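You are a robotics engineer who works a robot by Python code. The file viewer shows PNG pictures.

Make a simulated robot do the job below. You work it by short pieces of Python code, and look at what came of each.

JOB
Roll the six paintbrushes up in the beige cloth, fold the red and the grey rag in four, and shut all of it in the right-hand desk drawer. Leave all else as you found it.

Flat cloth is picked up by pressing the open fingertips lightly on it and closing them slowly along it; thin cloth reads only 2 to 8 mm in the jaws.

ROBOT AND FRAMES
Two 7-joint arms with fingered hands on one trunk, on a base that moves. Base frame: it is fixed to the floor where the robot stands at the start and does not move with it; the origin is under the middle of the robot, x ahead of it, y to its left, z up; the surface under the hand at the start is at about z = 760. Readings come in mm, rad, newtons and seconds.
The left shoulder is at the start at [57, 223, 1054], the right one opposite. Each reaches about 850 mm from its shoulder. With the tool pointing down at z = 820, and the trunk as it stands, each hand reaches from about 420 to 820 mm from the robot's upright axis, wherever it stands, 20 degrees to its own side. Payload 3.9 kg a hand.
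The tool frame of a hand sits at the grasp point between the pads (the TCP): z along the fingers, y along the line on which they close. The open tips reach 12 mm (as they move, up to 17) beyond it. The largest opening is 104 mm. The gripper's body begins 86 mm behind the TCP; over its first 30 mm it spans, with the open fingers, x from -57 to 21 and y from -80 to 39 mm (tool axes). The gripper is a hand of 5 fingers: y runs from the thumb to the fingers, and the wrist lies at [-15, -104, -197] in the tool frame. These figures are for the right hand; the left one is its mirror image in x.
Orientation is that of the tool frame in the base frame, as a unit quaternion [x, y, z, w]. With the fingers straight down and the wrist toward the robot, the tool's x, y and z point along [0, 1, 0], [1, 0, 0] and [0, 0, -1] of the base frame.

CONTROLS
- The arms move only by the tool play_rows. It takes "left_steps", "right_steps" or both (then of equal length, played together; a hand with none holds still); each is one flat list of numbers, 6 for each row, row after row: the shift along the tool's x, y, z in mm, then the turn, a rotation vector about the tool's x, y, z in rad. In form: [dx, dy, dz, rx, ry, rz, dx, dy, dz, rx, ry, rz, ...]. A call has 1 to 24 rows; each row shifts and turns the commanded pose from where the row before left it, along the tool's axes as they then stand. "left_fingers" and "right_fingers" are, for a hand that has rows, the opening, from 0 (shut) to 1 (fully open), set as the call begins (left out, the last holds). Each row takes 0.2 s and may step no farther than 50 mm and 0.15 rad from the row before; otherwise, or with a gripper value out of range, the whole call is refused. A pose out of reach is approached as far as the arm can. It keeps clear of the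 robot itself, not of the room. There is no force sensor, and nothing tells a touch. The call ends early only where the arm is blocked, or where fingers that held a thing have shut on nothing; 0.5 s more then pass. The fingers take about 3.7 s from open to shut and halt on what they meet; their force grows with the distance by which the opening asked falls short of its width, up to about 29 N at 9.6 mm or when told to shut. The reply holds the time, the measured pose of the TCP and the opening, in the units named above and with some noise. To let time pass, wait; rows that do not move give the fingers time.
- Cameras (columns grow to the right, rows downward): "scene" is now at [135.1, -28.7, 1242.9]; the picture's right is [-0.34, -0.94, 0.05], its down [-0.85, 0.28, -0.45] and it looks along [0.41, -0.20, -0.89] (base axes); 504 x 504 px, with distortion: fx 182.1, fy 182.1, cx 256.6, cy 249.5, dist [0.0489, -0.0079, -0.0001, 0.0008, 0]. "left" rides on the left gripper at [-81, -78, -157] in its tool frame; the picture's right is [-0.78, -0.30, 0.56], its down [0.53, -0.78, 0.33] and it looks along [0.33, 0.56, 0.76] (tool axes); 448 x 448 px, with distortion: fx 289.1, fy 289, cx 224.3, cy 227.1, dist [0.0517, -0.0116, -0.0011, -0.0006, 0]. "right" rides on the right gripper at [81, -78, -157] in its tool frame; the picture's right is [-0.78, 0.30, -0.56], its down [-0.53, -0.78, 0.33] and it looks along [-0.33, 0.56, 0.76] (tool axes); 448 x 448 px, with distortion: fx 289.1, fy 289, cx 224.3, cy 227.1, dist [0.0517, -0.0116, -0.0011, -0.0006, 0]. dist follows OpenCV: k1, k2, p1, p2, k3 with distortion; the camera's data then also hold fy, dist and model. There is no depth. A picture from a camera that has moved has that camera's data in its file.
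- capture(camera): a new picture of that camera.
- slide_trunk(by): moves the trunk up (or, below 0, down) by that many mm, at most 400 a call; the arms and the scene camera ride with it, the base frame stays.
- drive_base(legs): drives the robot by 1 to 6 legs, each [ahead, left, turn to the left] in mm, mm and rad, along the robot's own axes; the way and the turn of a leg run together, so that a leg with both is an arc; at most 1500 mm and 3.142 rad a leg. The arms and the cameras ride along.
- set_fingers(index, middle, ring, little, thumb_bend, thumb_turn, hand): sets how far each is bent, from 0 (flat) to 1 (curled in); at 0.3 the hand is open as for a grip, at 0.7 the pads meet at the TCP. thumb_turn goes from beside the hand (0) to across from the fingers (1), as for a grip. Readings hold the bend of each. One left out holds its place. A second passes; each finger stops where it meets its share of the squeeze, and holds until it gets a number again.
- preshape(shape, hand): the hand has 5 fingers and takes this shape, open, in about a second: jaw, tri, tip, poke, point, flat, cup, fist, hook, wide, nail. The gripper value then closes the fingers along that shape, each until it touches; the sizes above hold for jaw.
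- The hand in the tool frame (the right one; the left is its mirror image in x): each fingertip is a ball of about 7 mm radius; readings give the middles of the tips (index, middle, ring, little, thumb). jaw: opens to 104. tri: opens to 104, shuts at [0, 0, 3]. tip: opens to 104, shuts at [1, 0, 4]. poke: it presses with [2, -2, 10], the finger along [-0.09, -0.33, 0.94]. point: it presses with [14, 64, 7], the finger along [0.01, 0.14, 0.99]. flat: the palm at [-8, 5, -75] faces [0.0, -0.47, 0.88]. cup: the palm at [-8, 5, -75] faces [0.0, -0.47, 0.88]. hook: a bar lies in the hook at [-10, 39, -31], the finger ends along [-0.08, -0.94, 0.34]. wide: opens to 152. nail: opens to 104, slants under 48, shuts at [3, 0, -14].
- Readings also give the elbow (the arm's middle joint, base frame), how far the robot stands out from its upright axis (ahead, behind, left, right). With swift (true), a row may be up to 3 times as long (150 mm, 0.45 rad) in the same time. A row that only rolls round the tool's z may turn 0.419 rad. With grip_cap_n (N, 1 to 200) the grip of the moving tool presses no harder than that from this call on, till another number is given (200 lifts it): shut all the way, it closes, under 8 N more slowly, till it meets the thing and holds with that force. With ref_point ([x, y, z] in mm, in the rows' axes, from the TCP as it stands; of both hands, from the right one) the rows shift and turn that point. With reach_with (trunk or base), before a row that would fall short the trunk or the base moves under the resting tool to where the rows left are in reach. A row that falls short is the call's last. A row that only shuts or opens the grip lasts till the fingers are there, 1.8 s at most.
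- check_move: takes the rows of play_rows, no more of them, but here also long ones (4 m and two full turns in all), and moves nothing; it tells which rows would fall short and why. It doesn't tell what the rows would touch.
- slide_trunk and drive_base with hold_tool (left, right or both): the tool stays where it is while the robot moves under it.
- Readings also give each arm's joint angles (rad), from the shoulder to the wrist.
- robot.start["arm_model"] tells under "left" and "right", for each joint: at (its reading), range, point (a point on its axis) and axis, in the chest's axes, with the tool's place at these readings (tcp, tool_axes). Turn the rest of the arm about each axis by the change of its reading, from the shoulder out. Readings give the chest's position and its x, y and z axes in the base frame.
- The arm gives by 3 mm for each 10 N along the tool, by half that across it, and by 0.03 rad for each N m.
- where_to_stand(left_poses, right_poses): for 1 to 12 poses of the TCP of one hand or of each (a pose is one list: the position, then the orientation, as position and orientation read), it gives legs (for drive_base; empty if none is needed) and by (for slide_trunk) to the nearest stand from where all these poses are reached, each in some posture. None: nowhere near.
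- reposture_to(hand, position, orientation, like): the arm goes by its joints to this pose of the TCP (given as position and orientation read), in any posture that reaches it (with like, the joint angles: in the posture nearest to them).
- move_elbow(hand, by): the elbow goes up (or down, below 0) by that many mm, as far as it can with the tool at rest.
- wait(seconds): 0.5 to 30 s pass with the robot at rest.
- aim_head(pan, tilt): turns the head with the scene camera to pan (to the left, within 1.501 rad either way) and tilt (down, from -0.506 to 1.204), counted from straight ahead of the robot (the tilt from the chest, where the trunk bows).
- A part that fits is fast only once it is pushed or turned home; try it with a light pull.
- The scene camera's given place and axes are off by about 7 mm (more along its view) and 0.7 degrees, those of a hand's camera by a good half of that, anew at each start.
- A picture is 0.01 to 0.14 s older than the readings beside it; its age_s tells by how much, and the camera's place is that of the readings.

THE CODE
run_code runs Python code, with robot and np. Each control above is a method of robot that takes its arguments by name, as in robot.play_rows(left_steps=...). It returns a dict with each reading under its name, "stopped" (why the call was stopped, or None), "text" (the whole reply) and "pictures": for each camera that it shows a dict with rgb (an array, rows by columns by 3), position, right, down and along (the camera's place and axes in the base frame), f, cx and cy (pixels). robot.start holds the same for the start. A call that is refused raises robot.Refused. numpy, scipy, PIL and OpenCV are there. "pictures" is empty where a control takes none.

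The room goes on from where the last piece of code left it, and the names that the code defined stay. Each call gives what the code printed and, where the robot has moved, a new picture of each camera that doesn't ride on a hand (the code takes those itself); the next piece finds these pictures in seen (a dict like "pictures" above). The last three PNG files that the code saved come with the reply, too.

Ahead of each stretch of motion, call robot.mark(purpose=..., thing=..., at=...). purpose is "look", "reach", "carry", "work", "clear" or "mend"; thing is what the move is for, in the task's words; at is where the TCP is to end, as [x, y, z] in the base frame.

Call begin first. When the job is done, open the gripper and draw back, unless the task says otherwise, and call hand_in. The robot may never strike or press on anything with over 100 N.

Request:
begin()

```text
The code runs in /workdir/runs/start0.
t: 0.0
left_position: [588.2, -26.4, 887.9]
left_orientation: [0.707, 0.707, 0.001, -0.001]
left_opening: 103.7
left_shape: jaw
left_bend: [0.3, 0.3, 0.3, 0.3, 0.3, 0.97]
left_fingertips: [[-5.6, 58.0, 2.2], [10.7, 59.0, 4.3], [27.9, 60.1, 0.4], [43.2, 56.9, -18.8], [0.1, -59.2, 2.3]]
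left_joint angles: [1.422, 0.12, -1.065, 1.489, 0.592, -1.7, 1.04]
left_elbow: [371.0, 245.0, 963.0]
right_position: [410.2, -410.6, 967.1]
right_orientation: [0.707, 0.707, 0.0, -0.001]
right_opening: 103.7
right_shape: jaw
right_bend: [0.3, 0.3, 0.3, 0.3, 0.3, 0.97]
right_fingertips: [[6.4, 57.9, 2.7], [-11.1, 58.7, 4.2], [-28.5, 58.9, -0.2], [-42.6, 56.3, -19.2], [-0.6, -59.5, 1.3]]
right_joint angles: [0.572, 1.967, -0.29, 2.133, 1.649, -0.923, 0.524]
right_elbow: [26.0, -528.0, 1172.0]
trunk travel left (down, up): [-178.0, 214.0]
robot x, y, heading: [-2.4, -1.6, 0.0]
stands out: [660.0, 430.0, 320.0, 600.0]
chest position: [13.0, -1.8, 1065.8]
chest axes: [[0.9873, 0.0002, -0.1588], [0.0, 1.0, 0.0017], [0.1588, -0.0017, 0.9873]]
head pan, tilt: [-0.353, 0.955]
at 0 s; pictures: scene
```

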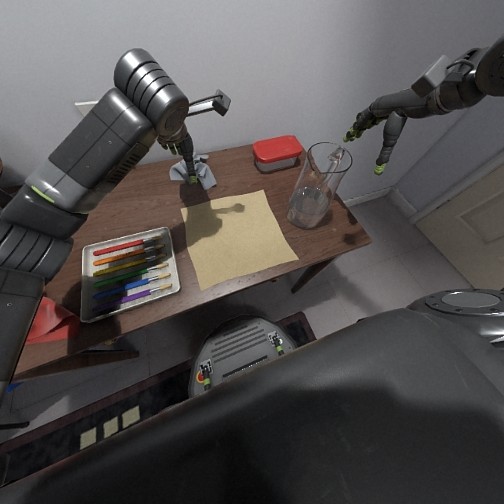

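```python
import numpy as np, cv2, json
from PIL import Image
print(robot.start.keys())
print(robot.start['arm_model'])
def save(p,name,scale=2,crop=None):
    im=p['rgb']
    if crop: im=im[crop[1]:crop[3],crop[0]:crop[2]]
    im=cv2.resize(np.ascontiguousarray(im),None,fx=scale,fy=scale,interpolation=cv2.INTER_CUBIC)
    Image.fromarray(im).save(name)
P={}
for c in ['scene','left','right']:
    r=robot.capture(camera=c)
    P[c]=r['pictures'][c]
    print({k:v for k,v in P[c].items() if k!='rgb'})
    save(P[c],c+'.png',2)
```

```text
dict_keys(['stopped', 'text', 't', 'left_position', 'left_orientation', 'left_opening', 'left_shape', 'left_bend', 'left_fingertips', 'left_joint angles', 'left_elbow', 'right_position', 'right_orientation', 'right_opening', 'right_shape', 'right_bend', 'right_fingertips', 'right_joint angles', 'right_elbow', 'trunk travel left (down, up)', 'robot x, y, heading', 'stands out', 'chest position', 'chest axes', 'head pan, tilt', 'pictures', 'arm_model'])
{'left': {'at': [1.42244, 0.1199, -1.06395, 1.48824, 0.59184, -1.69978, 1.04022], 'range': [[-1.15192, 2.96706], [-0.40143, 2.56563], [-2.56563, 2.56563], [0.03491, 2.51327], [-2.86234, 2.86234], [-2.00713, 2.00713], [-3.00197, 3.00197]], 'point': [[45.1, 155.3, -5.3], [45.1, 224.8, -5.4], [141.5, 236.5, -20.3], [370.1, 246.5, -45.5], [414.3, 167.6, -5.6], [467.1, -8.1, 87.2], [506.6, -8.1, 48.9]], 'axis': [[-0.0003, -1.0, 0.0017], [0.1517, 0.0016, 0.9884], [-0.9814, -0.1191, 0.1508], [-0.0754, -0.4835, -0.8721], [-0.2571, 0.8545, -0.4514], [-0.6, -0.5073, -0.6186], [-0.7182, 0.001, 0.6958]], 'slides': [False, False, False, False, False, False, False], 'tcp': [600.9, -23.4, -91.5], 'tool_axes': [[-0.0003, 1.0, -0.0018], [0.9879, 0.0006, 0.1548], [0.1548, -0.0017, -0.9879]]}, 'right': {'at':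 [0.57177, 1.96629, -0.28903, 2.13244, 1.64986, -0.92363, 0.52325], 'range': [[-1.15192, 2.96706], [-0.40143, 2.56563], [-2.56563, 2.56563], [0.03491, 2.51327], [-2.86234, 2.86234], [-2.00713, 2.00713], [-3.00197, 3.00197]], 'point': [[45.0, -151.7, -4.8], [45.0, -221.3, -4.7], [24.6, -311.9, 27.4], [-4.0, -525.6, 108.1], [91.1, -503.8, 124.0], [279.0, -421.8, 139.4], [318.5, -421.9, 101.1]], 'axis': [[-0.0003, -1.0, 0.0017], [-0.8431, -0.0007, -0.5378], [-0.2074, -0.9222, 0.3264], [-0.2352, 0.3709, 0.8984], [0.9141, 0.3985, 0.0749], [0.3478, -0.8655, 0.3604], [0.7175, -0.0018, -0.6966]], 'slides': [False, False, False, False, False, False, False], 'tcp': [412.6, -407.3, -39.5], 'tool_axes': [[0.0004, 1.0, -0.0022], [0.9881, -0.0001, 0.1538], [0.1538, -0.0022, -0.9881]]}}
{'position': array([ 135.1,  -28.7, 1242.9]), 'right': array([-0.3404, -0.9388,  0.0531]), 'down': array([-0.848 ,  0.2821, -0.4487]), 'along': array([ 0.4063, -0.1978, -0.8921]), 'f': 182.1, 'cx': 256.6, 'cy': 249.5, 'fy': 182.1, 'dist': array([ 0.0489, -0.0079, -0.0001,  0.0008,  0.    ]), 'model': 'radial', 'age_s': 0.039}
{'position': array([ 510.1, -107.2, 1045.3]), 'right': array([-0.2934, -0.7763, -0.5579]), 'down': array([-0.7783,  0.5328, -0.332 ]), 'along': array([ 0.555 ,  0.3368, -0.7606]), 'f': 289.1, 'cx': 224.3, 'cy': 227.1, 'fy': 289.0, 'dist': array([ 0.0517, -0.0116, -0.0011, -0.0006,  0.    ]), 'model': 'radial', 'age_s': 0.035}
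{'position': array([ 331.6, -327.7, 1124.3]), 'right': array([ 0.2987, -0.7758,  0.5558]), 'down': array([-0.7758, -0.5366, -0.332 ]), 'along': array([ 0.5558, -0.332 , -0.7622]), 'f': 289.1, 'cx': 224.3, 'cy': 227.1, 'fy': 289.0, 'dist': array([ 0.0517, -0.0116, -0.0011, -0.0006,  0.    ]), 'model': 'radial', 'age_s': 0.044}
at 0 s; pictures: scene.png, left.png, right.png
```

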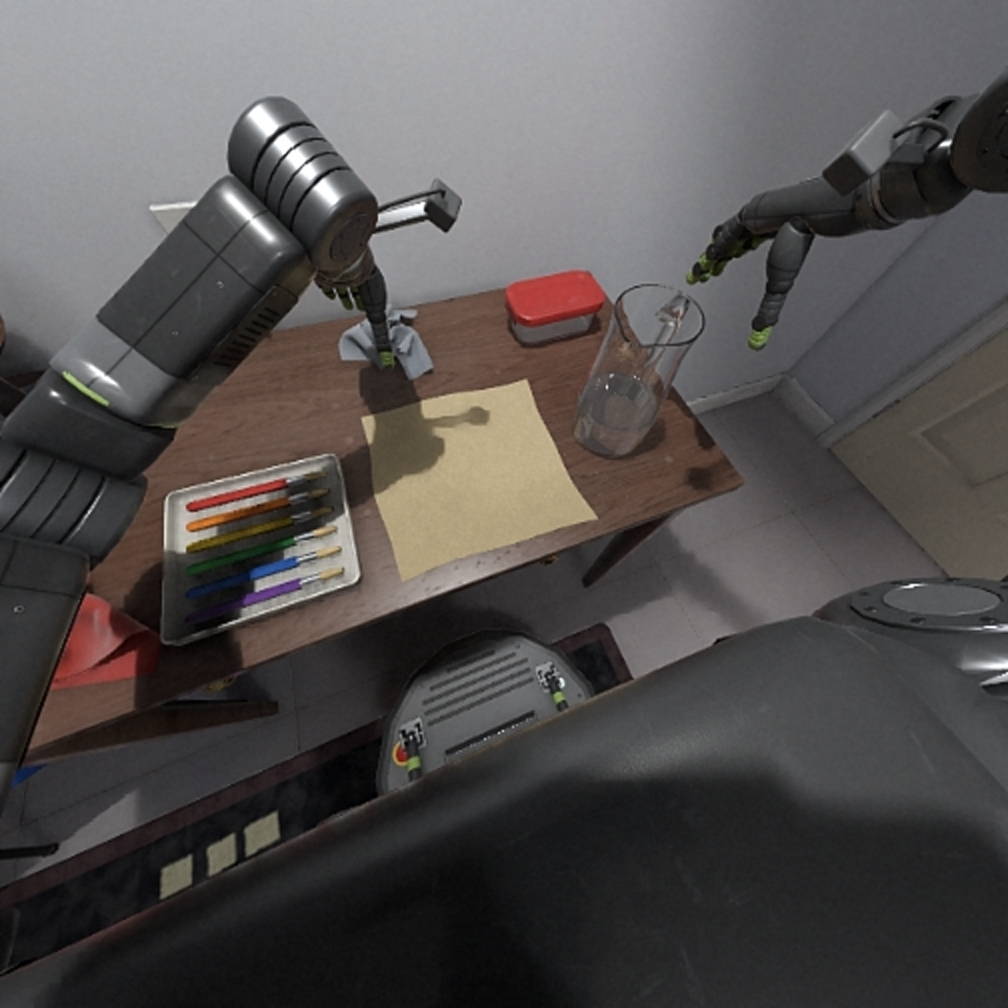

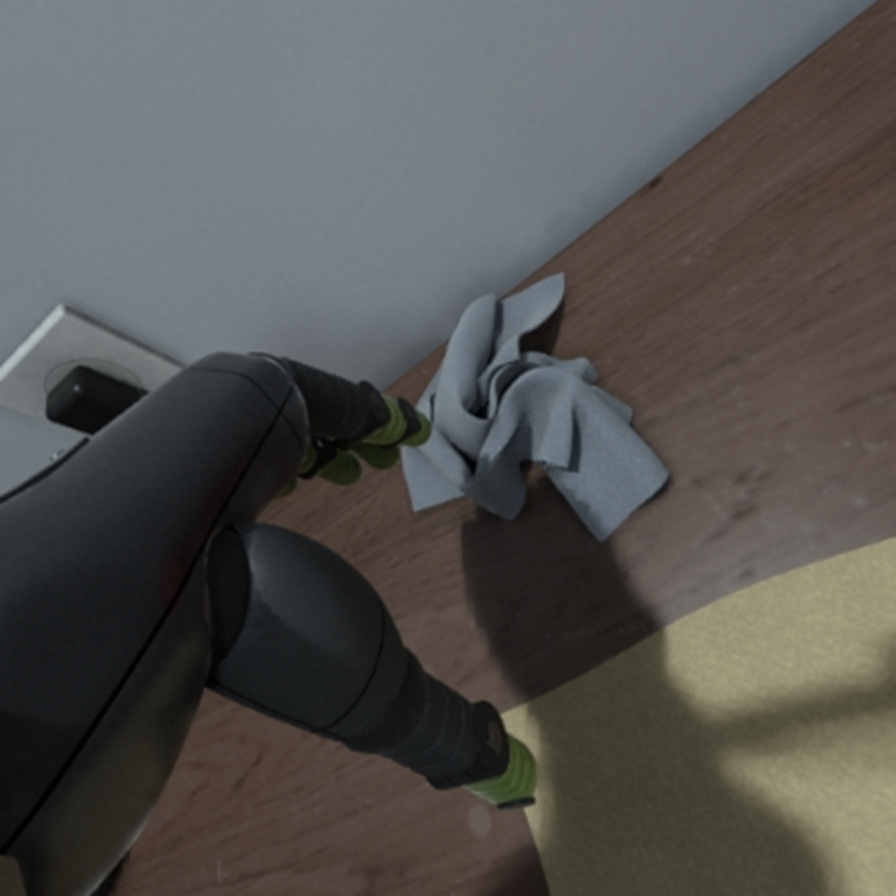

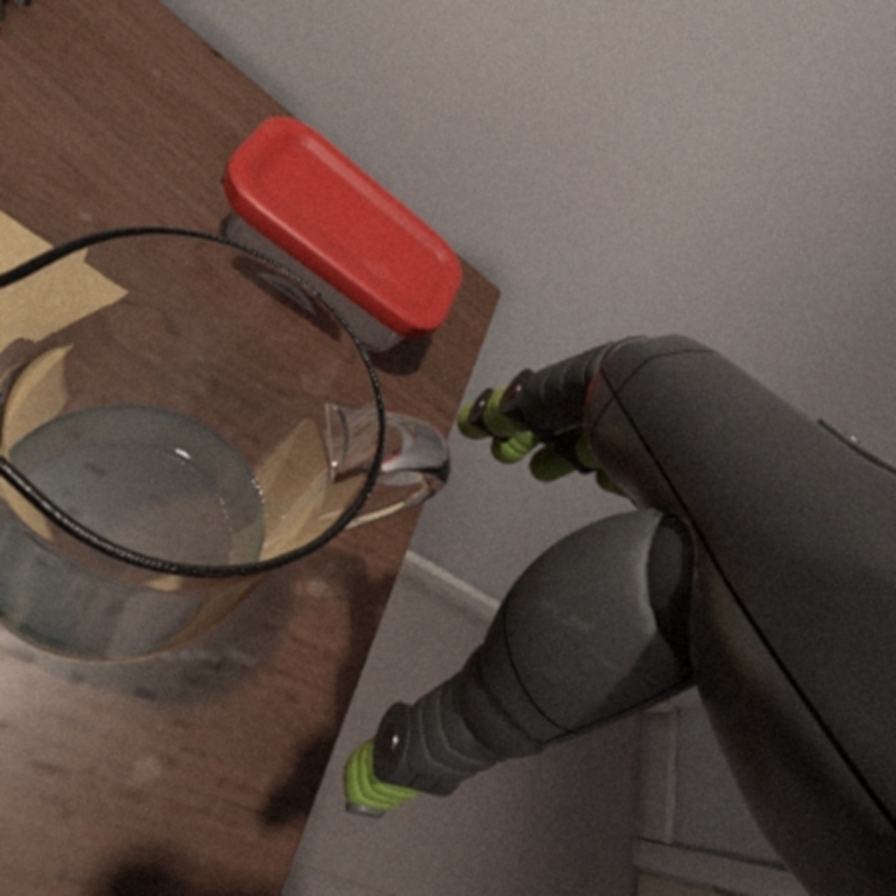

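```python
from scipy.spatial.transform import Rotation as Rot
def proj(p,X):
    X=np.asarray(X,float); d=X-p['position']
    x=d@p['right']; y=d@p['down']; z=d@p['along']
    z=np.where(z<1e-3,np.nan,z)
    x=x/z;y=y/z
    k1,k2,p1,p2,k3=p['dist']; r2=x*x+y*y
    r2=np.where(r2>4.5,np.nan,r2)
    s=1+k1*r2+k2*r2*r2+k3*r2**3
    xd=x*s+2*p1*x*y+p2*(r2+2*x*x); yd=y*s+p1*(r2+2*y*y)+2*p2*x*y
    return np.stack([p['f']*xd+p['cx'],p['fy']*yd+p['cy']],-1)
def ray(p,u,v):
    K=np.array([[p['f'],0,p['cx']],[0,p['fy'],p['cy']],[0,0,1]])
    q=cv2.undistortPointsIter(np.array([[[u,v]]],float),K,np.array(p['dist']),None,None,(3,100,1e-9))[0,0]
    d=q[0]*p['right']+q[1]*p['down']+p['along']
    return d/np.linalg.norm(d)
def hit(p,u,v,z=760,s=1):
    if s!=1: u=(u+0.5)/s-0.5; v=(v+0.5)/s-0.5
    d=ray(p,u,v); t=(z-p['position'][2])/d[2]
    return p['position']+t*d
def tri(obs):
    A=np.zeros((3,3));b=np.zeros(3)
    rs=[]
    for p,u,v,s in obs:
        d=ray(p,(u+.5)/s-.5,(v+.5)/s-.5); M=np.eye(3)-np.outer(d,d); A+=M; b+=M@p['position']; rs.append((M,p['position']))
    X=np.linalg.solve(A,b)
    return X,[float(np.linalg.norm(M@(X-o))) for M,o in rs]
def top(p,name=None,xr=(250,850),yr=(-550,650),z=760,res=1.0,grid=50,marks=None,gain=1.0):
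    xs=np.arange(xr[1],xr[0],-res); ys=np.arange(yr[1],yr[0],-res)
    Y,X=np.meshgrid(ys,xs)
    uv=proj(p,np.stack([X,Y,np.full_like(X,z)],-1)).astype(np.float32)
    uv=np.nan_to_num(uv,nan=-10)
    im=cv2.remap(p['rgb'],uv[...,0],uv[...,1],cv2.INTER_CUBIC)
    if gain!=1: im=np.clip(im.astype(float)*gain,0,255).astype(np.uint8)
    raw=im.copy()
    if grid:
        ov=im.copy()
        for x in range(int(np.ceil(xr[0]/grid)*grid),int(xr[1])+1,grid):
            r=int(round((xr[1]-x)/res)); cv2.line(ov,(0,r),(im.shape[1],r),(0,255,255),1)
        for y in range(int(np.ceil(yr[0]/grid)*grid),int(yr[1])+1,grid):
            c=int(round((yr[1]-y)/res)); cv2.line(ov,(c,0),(c,im.shape[0]),(0,255,255),1)
        im=cv2.addWeighted(ov,0.25,im,0.75,0)
        for x in range(int(np.ceil(xr[0]/grid)*grid),int(xr[1])+1,grid):
            r=int(round((xr[1]-x)/res)); cv2.putText(im,str(x),(2,r-2),0,0.4,(255,255,0),1)
        for y in range(int(np.ceil(yr[0]/grid)*grid),int(yr[1])+1,grid):
            c=int(round((yr[1]-y)/res)); cv2.putText(im,str(y),(c+1,12),0,0.4,(255,255,0),1)
    if marks is not None:
        for m in marks:
            cv2.drawMarker(im,(int(round((yr[1]-m[1])/res)),int(round((xr[1]-m[0])/res))),(255,0,255),cv2.MARKER_CROSS,9,1)
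    if name: Image.fromarray(im).save(name)
    return raw
top(P['scene'],'top.png',xr=(200,850),yr=(-550,750))
top(P['left'],'topl.png',xr=(450,850),yr=(-300,200),res=0.6)
top(P['right'],'topr.png',xr=(300,850),yr=(-500,0),res=0.6)
print(tri([(P['scene'],527,380,2),(P['right'],128,291,2)]))
print(tri([(P['scene'],361,418,2),(P['left'],500,715,2)]))
print(tri([(P['scene'],433,369,2),(P['left'],668,477,2)]))
print(tri([(P['scene'],411,379,2),(P['left'],603,541,2)]))
```

```text
(array([ 561.15306625, -237.26849377,  764.63442212]), [4.140635032473052, 4.140635032472844])
(array([565.06019589,  44.93247368, 763.83920659]), [3.045059179367732, 3.0450591793678607])
(array([623.77730268, -87.66617823, 777.31712985]), [1.8286340054665415, 1.8286340054665355])
(array([611.88664196, -46.96925958, 777.35022292]), [1.4949120360357244, 1.4949120360357457])
at 0 s; pictures: top.png, topl.png, topr.png
```

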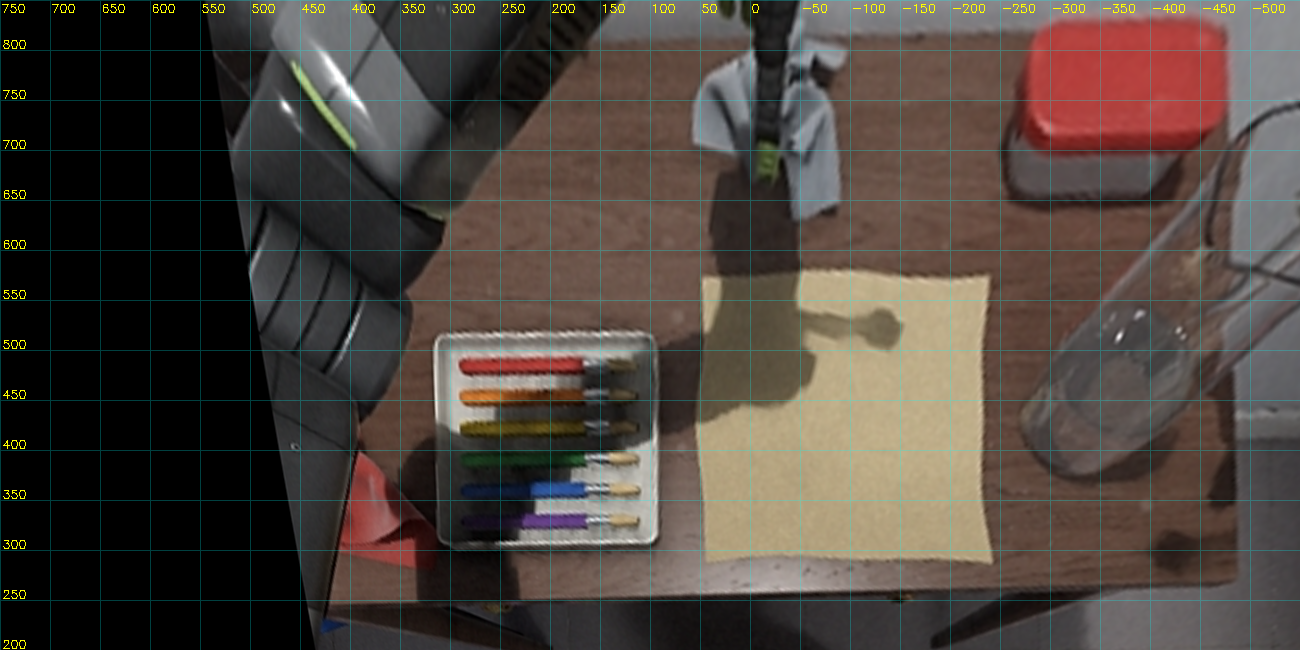

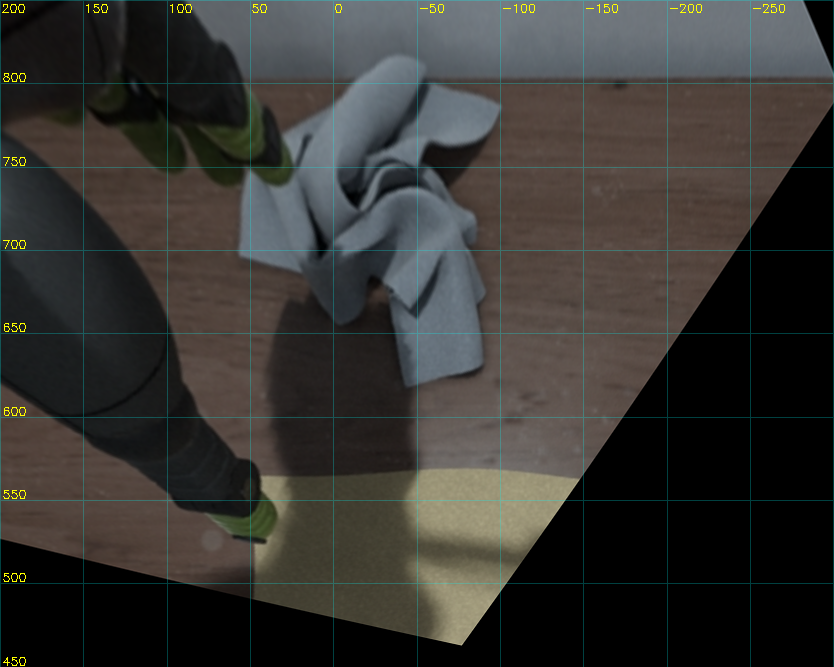

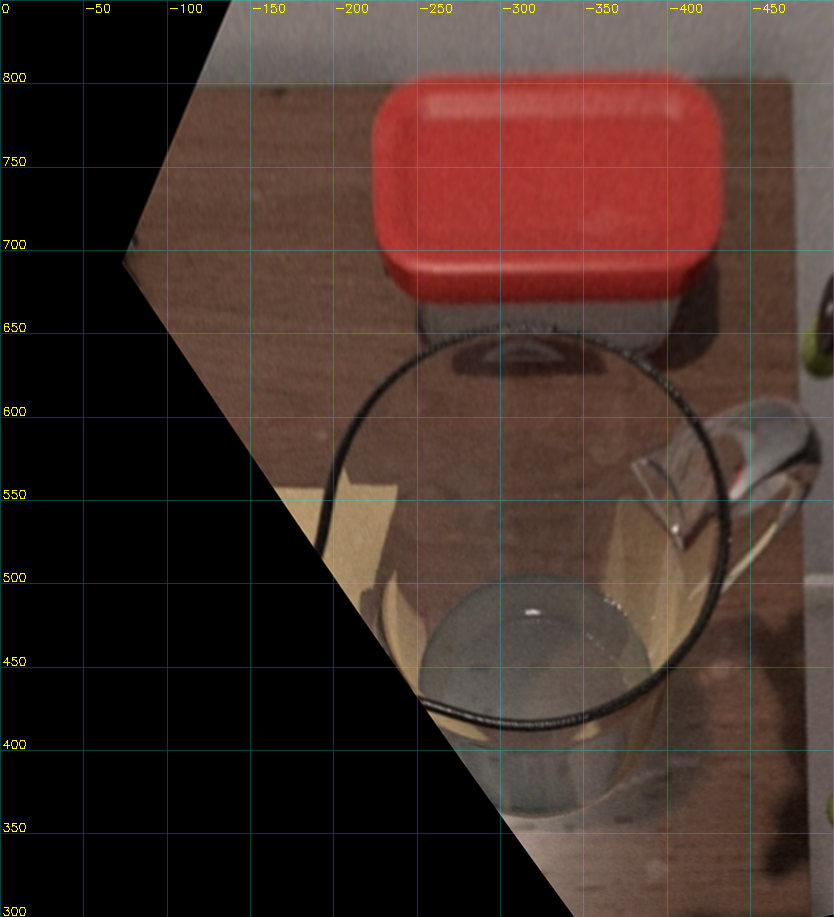

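```python
S0=P['scene']
save(S0,'a.png',6,(280,130,380,240))
save(S0,'b.png',6,(20,215,200,370))
save(S0,'c.png',6,(220,230,380,320))
# jug rim fit
from scipy.optimize import least_squares
rs=[(660,285),(616,305),(632,337),(670,346),(704,322),(693,295)]
rr=[(160,230),(260,258),(350,335),(382,420),(350,515),(210,572),(100,545)]
def f(q):
    r=[]
    for p,pts in((P['scene'],rs),(P['right'],rr)):
        for u,v in pts:
            X=hit(p,u,v,q[2],2); r.append(np.hypot(X[0]-q[0],X[1]-q[1])-q[3])
    return r
o=least_squares(f,[420,-320,950,60]);print(o.x,np.round(o.fun,1))
```

```text
[ 414.5115453  -320.4804166   979.03031027   49.04712383] [ 4.   4.6  3.8 -3.2 -6.3  5.  -4.4 -4.8 -3.  -0.1  1.7  1.8  0.9]
at 0 s; pictures: a.png, b.png, c.png
```

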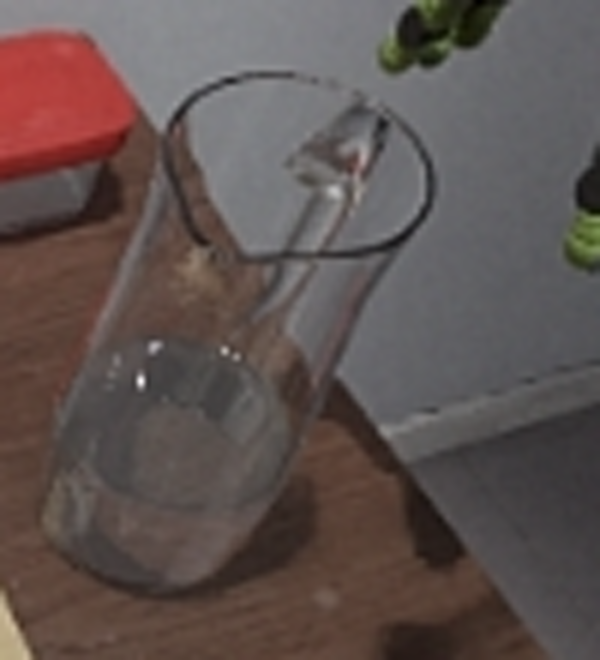

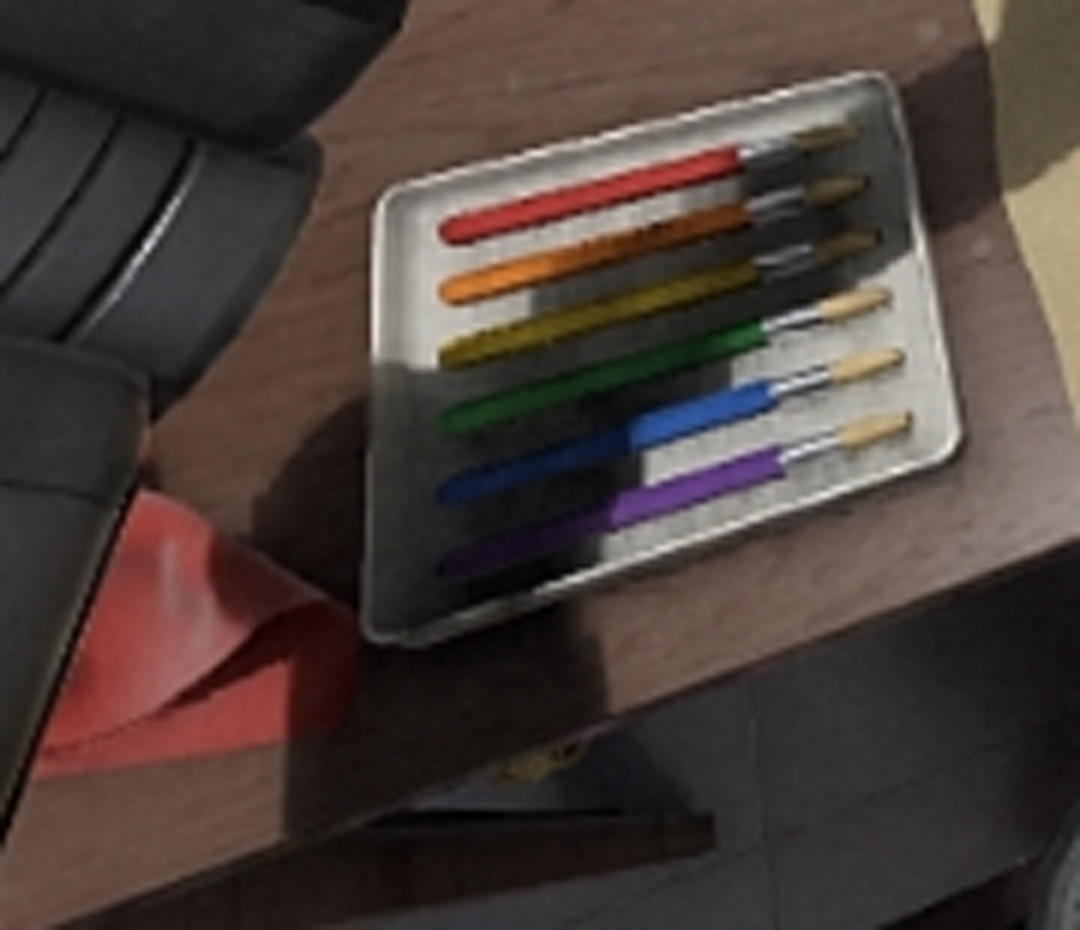

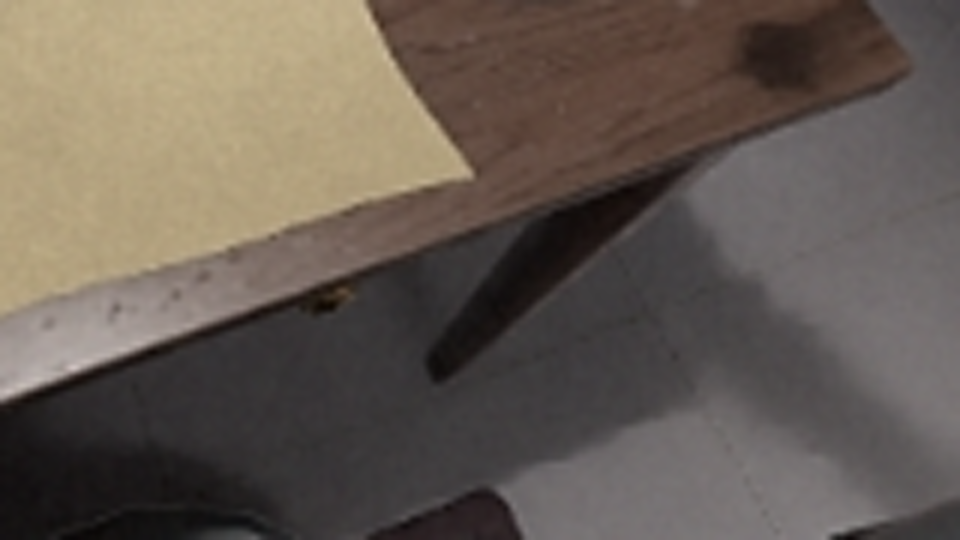

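```python
ST={}
def upd(r):
    global ST
    ST.update({k:v for k,v in r.items() if k not in('pictures','text')})
    if r.get('stopped'): print('STOPPED:',r['stopped'])
    return r
def cap(c):
    r=robot.capture(camera=c); return r['pictures'][c]
robot.mark(purpose='reach',thing='paintbrushes',at=[398,-66,888])
r=upd(robot.drive_base(legs=[[-190,-40,0]]))
print(r['text'])
r=upd(robot.aim_head(pan=0.15,tilt=0.75))
S1=cap('scene'); save(S1,'a.png',2); top(S1,'top.png',xr=(150,850),yr=(-550,750))
```

```text
t: 2.0
left_position: [398.3, -66.1, 887.8]
left_orientation: [0.707, 0.707, 0.001, -0.001]
left_opening: 103.7
left_shape: jaw
left_bend: [0.3, 0.3, 0.3, 0.3, 0.3, 0.97]
left_fingertips: [[-5.6, 58.0, 2.2], [10.7, 59.0, 4.3], [27.9, 60.1, 0.4], [43.2, 56.9, -18.8], [0.1, -59.2, 2.3]]
left_joint angles: [1.424, 0.122, -1.063, 1.504, 0.592, -1.71, 1.047]
left_elbow: [181.0, 207.0, 963.0]
right_position: [220.7, -449.6, 967.1]
right_orientation: [0.708, 0.707, 0.001, -0.001]
right_opening: 103.7
right_shape: jaw
right_bend: [0.3, 0.3, 0.3, 0.3, 0.3, 0.97]
right_fingertips: [[6.4, 57.9, 2.7], [-11.1, 58.7, 4.2], [-28.5, 58.9, -0.2], [-42.6, 56.3, -19.2], [-0.6, -59.5, 1.3]]
right_joint angles: [0.593, 1.976, -0.305, 2.142, 1.656, -0.92, 0.524]
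right_elbow: [-169.0, -565.0, 1174.0]
trunk travel left (down, up): [-178.0, 214.0]
robot x, y, heading: [-193.9, -39.6, -0.0]
stands out: [670.0, 420.0, 320.0, 600.0]
chest position: [-173.2, -41.2, 1065.1]
chest axes: [[0.9866, -0.0006, -0.1631], [0.001, 1.0, 0.0022], [0.1631, -0.0024, 0.9866]]
head pan, tilt: [-0.353, 0.955]
at 3 s; pictures: scene, a.png, top.png
```

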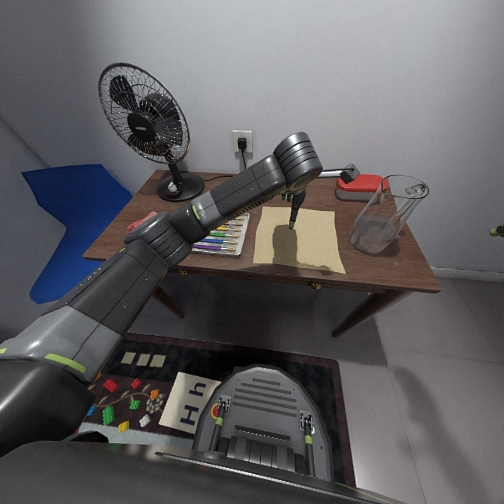

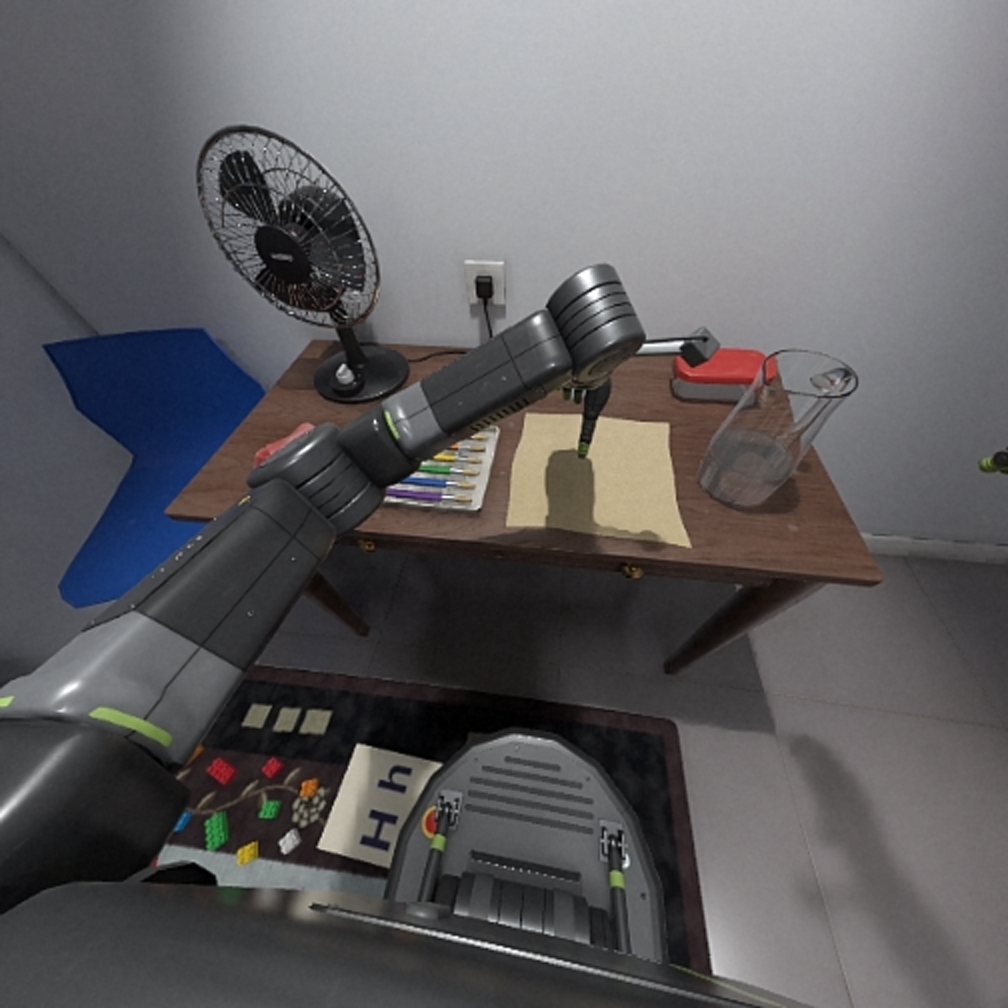

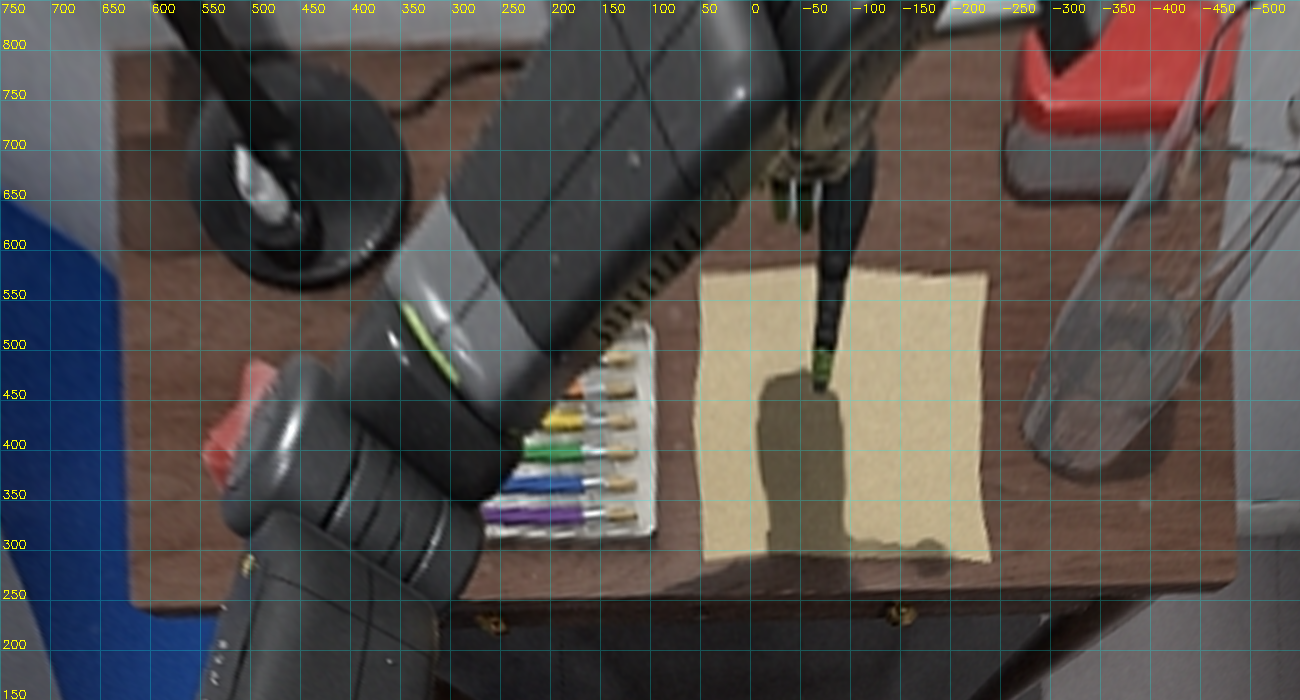

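```python
save(S1,'a.png',8,(270,260,400,320))
L1=cap('left'); save(L1,'b.png',2)
save(S1,'c.png',5,(60,320,260,460))
print(tri([(S1,632,571,2),(S0,549,560,2)]), tri([(S1,367,545,2),(S0,221,684,2)]))
for nm,a,b in [('cloth nr',(691,546),(597,517)),('cloth nl',(506,526),(403,580)),('cloth fr',(668,422),(527,380)),('cloth fl',(525,413),(361,418)),('desk corner',(881,581),(744,483))]:
    print(nm,tri([(S1,*a,2),(S0,*b,2)]))
```

```text
(array([ 265.30856216, -164.27217134,  705.24080063]), [0.3207636367333251, 0.3207636367333086]) (array([254.96640225, 287.51267295, 703.39487115]), [2.204057393373938, 2.2040573933741014])
cloth nr (array([ 287.62647077, -239.01360947,  765.19247829]), [0.698223831264794, 0.6982238312646244])
cloth nl (array([290.56507652,  44.11599974, 758.35644236]), [1.6183425073220707, 1.618342507322067])
cloth fr (array([ 547.51817045, -226.75991834,  784.99028954]), [1.2472919431357656, 1.2472919431359113])
cloth fl (array([562.89129111,  48.21390325, 769.31207007]), [1.5364902942299512, 1.5364902942299579])
desk corner (array([ 268.10911496, -481.08136952,  762.29339268]), [1.1862213797597472, 1.186221379759607])
at 3 s; pictures: a.png, b.png, c.png
```

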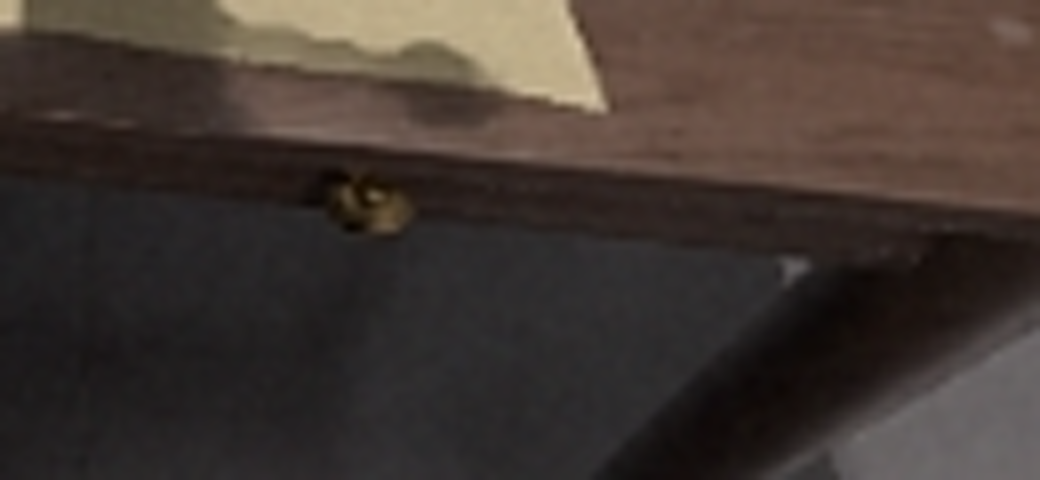

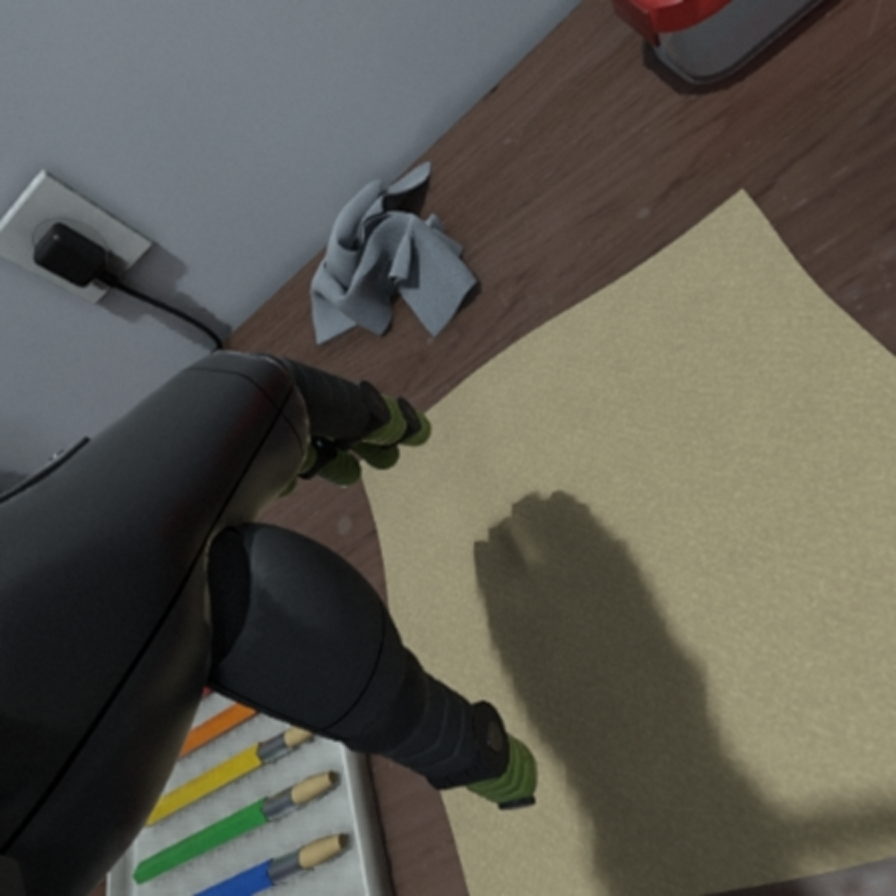

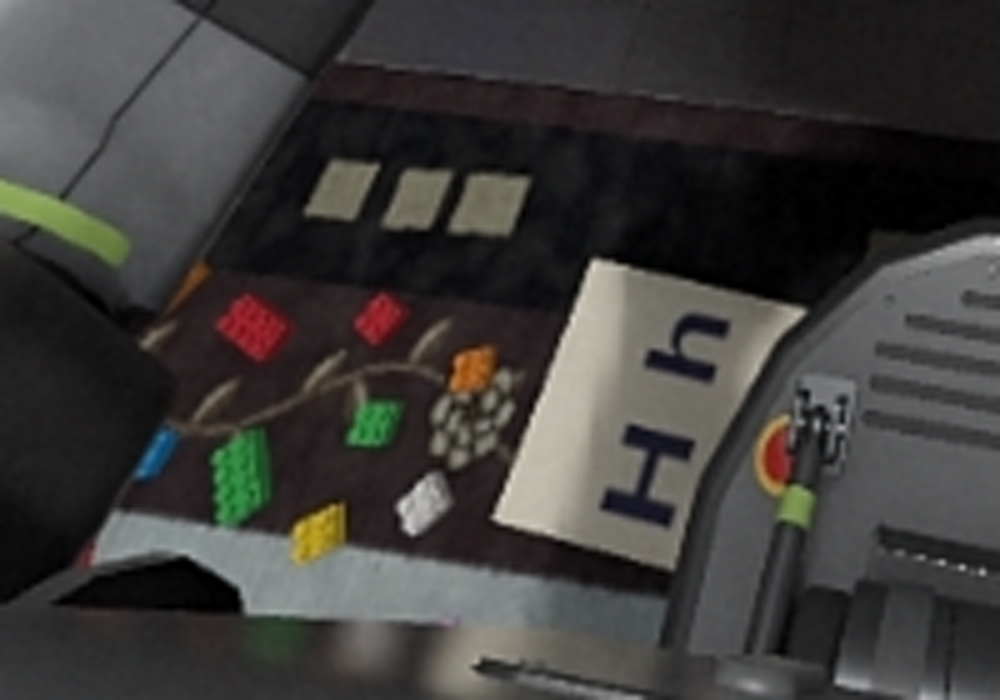

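```python
L0=P['left']
print('grey corner',tri([(L0,412,511,2),(L1,318,343,2)]))
print('grey corner2',tri([(L0,603,541,2),(L1,434,336,2)]))
print('grey corner3',tri([(L0,564,273,2),(L1,430,163,2)]))
print('spot',tri([(L0,655,182,2),(L1,494,89,2)]))
print('stain',tri([(L0,480,821,2),(L1,345,524,2)]))
print('cloth fr',tri([(P['right'],128,291,2),(L1,743,190,2)]))
top(L1,'a.png',xr=(320,520),yr=(50,320),z=769,res=0.3,grid=20)
top(S0,'b.png',xr=(280,520),yr=(50,330),z=769,res=0.3,grid=20)
save(L1,'c.png',8,(50,335,200,448))

R0=np.array([[0,1,0],[1,0,0],[0,0,-1.]]).T
def ori(yaw=0,pitch=0,roll=0):
    return Rot.from_euler('ZYX',[yaw,pitch,roll],degrees=True)*Rot.from_matrix(R0)
def meas(h): return np.array(ST[h+'_position'],float),Rot.from_quat(ST[h+'_orientation'])
def ypr(R): return np.round((R*Rot.from_matrix(R0).inv()).as_euler('ZYX',degrees=True),1)
CMD={}
def sync(h=None):
    for k in ([h] if h else ['left','right']): CMD[k]=meas(k)
sync()
def torows(start,poses):
    p,R=start; out=[]
    for q,Q in poses:
        q=np.asarray(q,float)
        out+=list(R.inv().apply(q-p))+list((R.inv()*Q).as_rotvec()); p,R=q,Q
    return [float(x) for x in out]
from scipy.spatial.transform import Slerp
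def dense(start,wps,blend=25,N=40):
    # polyline through waypoints with rounded corners; returns arrays
    pts=[start]+[(np.asarray(p,float),R) for p,R in wps]
    Ps=np.array([p for p,_ in pts]); sl=Slerp(range(len(pts)),Rot.concatenate([R for _,R in pts]))
    n=len(pts)-1; L=np.maximum(np.linalg.norm(np.diff(Ps,axis=0),axis=1),1e-6)
    u=np.linspace(0,n,n*N+1); X=np.stack([np.interp(u,range(n+1),Ps[:,k]) for k in range(3)],1)
    for i in range(1,n):
        b=min(blend,0.45*L[i-1],0.45*L[i])
        if b<1: continue
        a0=i-b/L[i-1]; a1=i+b/L[i]
        A=Ps[i]+(Ps[i-1]-Ps[i])*b/L[i-1]; B=Ps[i]+(Ps[i+1]-Ps[i])*b/L[i]
        m=(u>a0)&(u<a1); t=np.where(u[m]<i,0.5*(u[m]-a0)/(i-a0),0.5+0.5*(u[m]-i)/(a1-i))[:,None]
        X[m]=(1-t)**2*A+2*t*(1-t)*Ps[i]+t*t*B
    return u,X,sl
def plan(start,wps,v=40,w=0.12,blend=25,n=None,ease=True):
    u,X,sl=dense(start,wps,blend); Rs=sl(u)
    vv=np.array([v]*len(wps) if np.isscalar(v) else v,float)[np.minimum(((u[1:]+u[:-1])/2).astype(int),len(wps)-1)]
    c=np.maximum(np.linalg.norm(np.diff(X,axis=0),axis=1)/vv,(Rs[:-1].inv()*Rs[1:]).magnitude()/w)+1e-9
    s=np.r_[0,np.cumsum(c)]
    nn=max(1,int(np.ceil(s[-1]+(1.0 if ease and s[-1]>1.5 else 0)-1e-6)))
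    if n=='count': return nn
    if n: nn=n
    wt=np.ones(nn)
    if ease and nn>=3 and nn>=s[-1]+0.99: wt[0]=wt[-1]=0.5
    t=np.cumsum(wt)/wt.sum()*s[-1]
    uu=np.clip(np.interp(t,s,u),0,u[-1]); 
    return [(np.array([np.interp(a,u,X[:,k]) for k in range(3)]),sl(a)) for a in uu]
def show(h=None):
    for k in ([h] if h else ['left','right']):
        p,R=meas(k); print(k,p,ypr(R),'err',np.round(p-CMD[k][0],1),'open',ST[k+'_opening'],'elbow',ST[k+'_elbow'],'q',np.round(ST[k+'_joint angles'],2))
def play(poses,fing={},**kw):
    n=len(next(iter(poses.values()))); r=None
    for i in range(0,n,24):
        a={}
        for h,ps in poses.items():
            a[h+'_steps']=torows(CMD[h],ps[i:i+24])
            if i==0 and fing.get(h) is not None: a[h+'_fingers']=float(fing[h])
        r=upd(robot.play_rows(**a,**kw))
        for h,ps in poses.items(): CMD[h]=ps[i:i+24][-1]
        if r['stopped']:
            print(r['text'])
            for h in poses: sync(h)
            raise RuntimeError('stopped')
    return r
def go(h,wps,f=None,v=40,w=0.12,blend=25,n=None,**kw):
    return play({h:plan(CMD[h],wps,v,w,blend,n)},{h:f},**kw)
def go2(lw,rw,fl=None,fr=None,v=40,w=0.12,blend=25,n=None,**kw):
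    n=n or max(plan(CMD['left'],lw,v,w,blend,'count'),plan(CMD['right'],rw,v,w,blend,'count'))
    return play({'left':plan(CMD['left'],lw,v,w,blend,n),'right':plan(CMD['right'],rw,v,w,blend,n)},{'left':fl,'right':fr},**kw)
def grip(h,f,n=1,**kw):
    hs=[h] if isinstance(h,str) else h
    return play({k:[CMD[k]]*n for k in hs},{k:f for k in hs},**kw)
def chk(**w):
    a={h+'_steps':torows(CMD[h],[(np.asarray(p,float),R) for p,R in ws]) for h,ws in w.items()}
    r=robot.check_move(**a); print(r['text']); return r
def tips(h):
    p,R=meas(h); return np.round(p+R.apply(np.array(ST[h+'_fingertips'])),1)
chk(left=[([325,205,830],ori()),([325,205,772],ori()),([480,205,772],ori()),([490,-90,775],ori()),([570,-90,770],ori()),([490,-90,780],ori(0,45)),([400,-90,780],ori(0,-35))])
```

```text
grey corner (array([690.99245912,  51.05680756, 770.17047335]), [0.9423736597872876, 0.9423736597873241])
grey corner2 (array([614.60995842, -45.99774613, 768.1195908 ]), [0.3680915705007821, 0.3680915705007878])
grey corner3 (array([ 779.49064123, -100.44672405,  765.8100714 ]), [0.43788568606226164, 0.43788568606220574])
spot (array([ 794.51033371, -171.15918189,  764.82349103]), [0.22480609048381286, 0.22480609048388722])
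stain (array([525.30792857,  68.42582114, 766.11685384]), [0.20031898080205807, 0.2003189808019707])
cloth fr (array([ 559.27192875, -238.04780073,  762.06014073]), [1.0148157522520211, 1.0148157522520538])
left hand would fall short: row 5, 6, 7 (row 5: the arm is stretched; short by 29.0 mm and 0.0 rad; another posture of the arm reaches the last pose; with reach_with the robot looks for a place from which the rows are in reach)
left fingertips at the last pose, as now bent (base frame): [[449.0, -95.0, 811.0], [450.0, -78.0, 810.0], [449.0, -61.0, 814.0], [435.0, -46.0, 828.0], [352.0, -90.0, 744.0]]
at 3 s; pictures: scene, a.png, b.png, c.png
```

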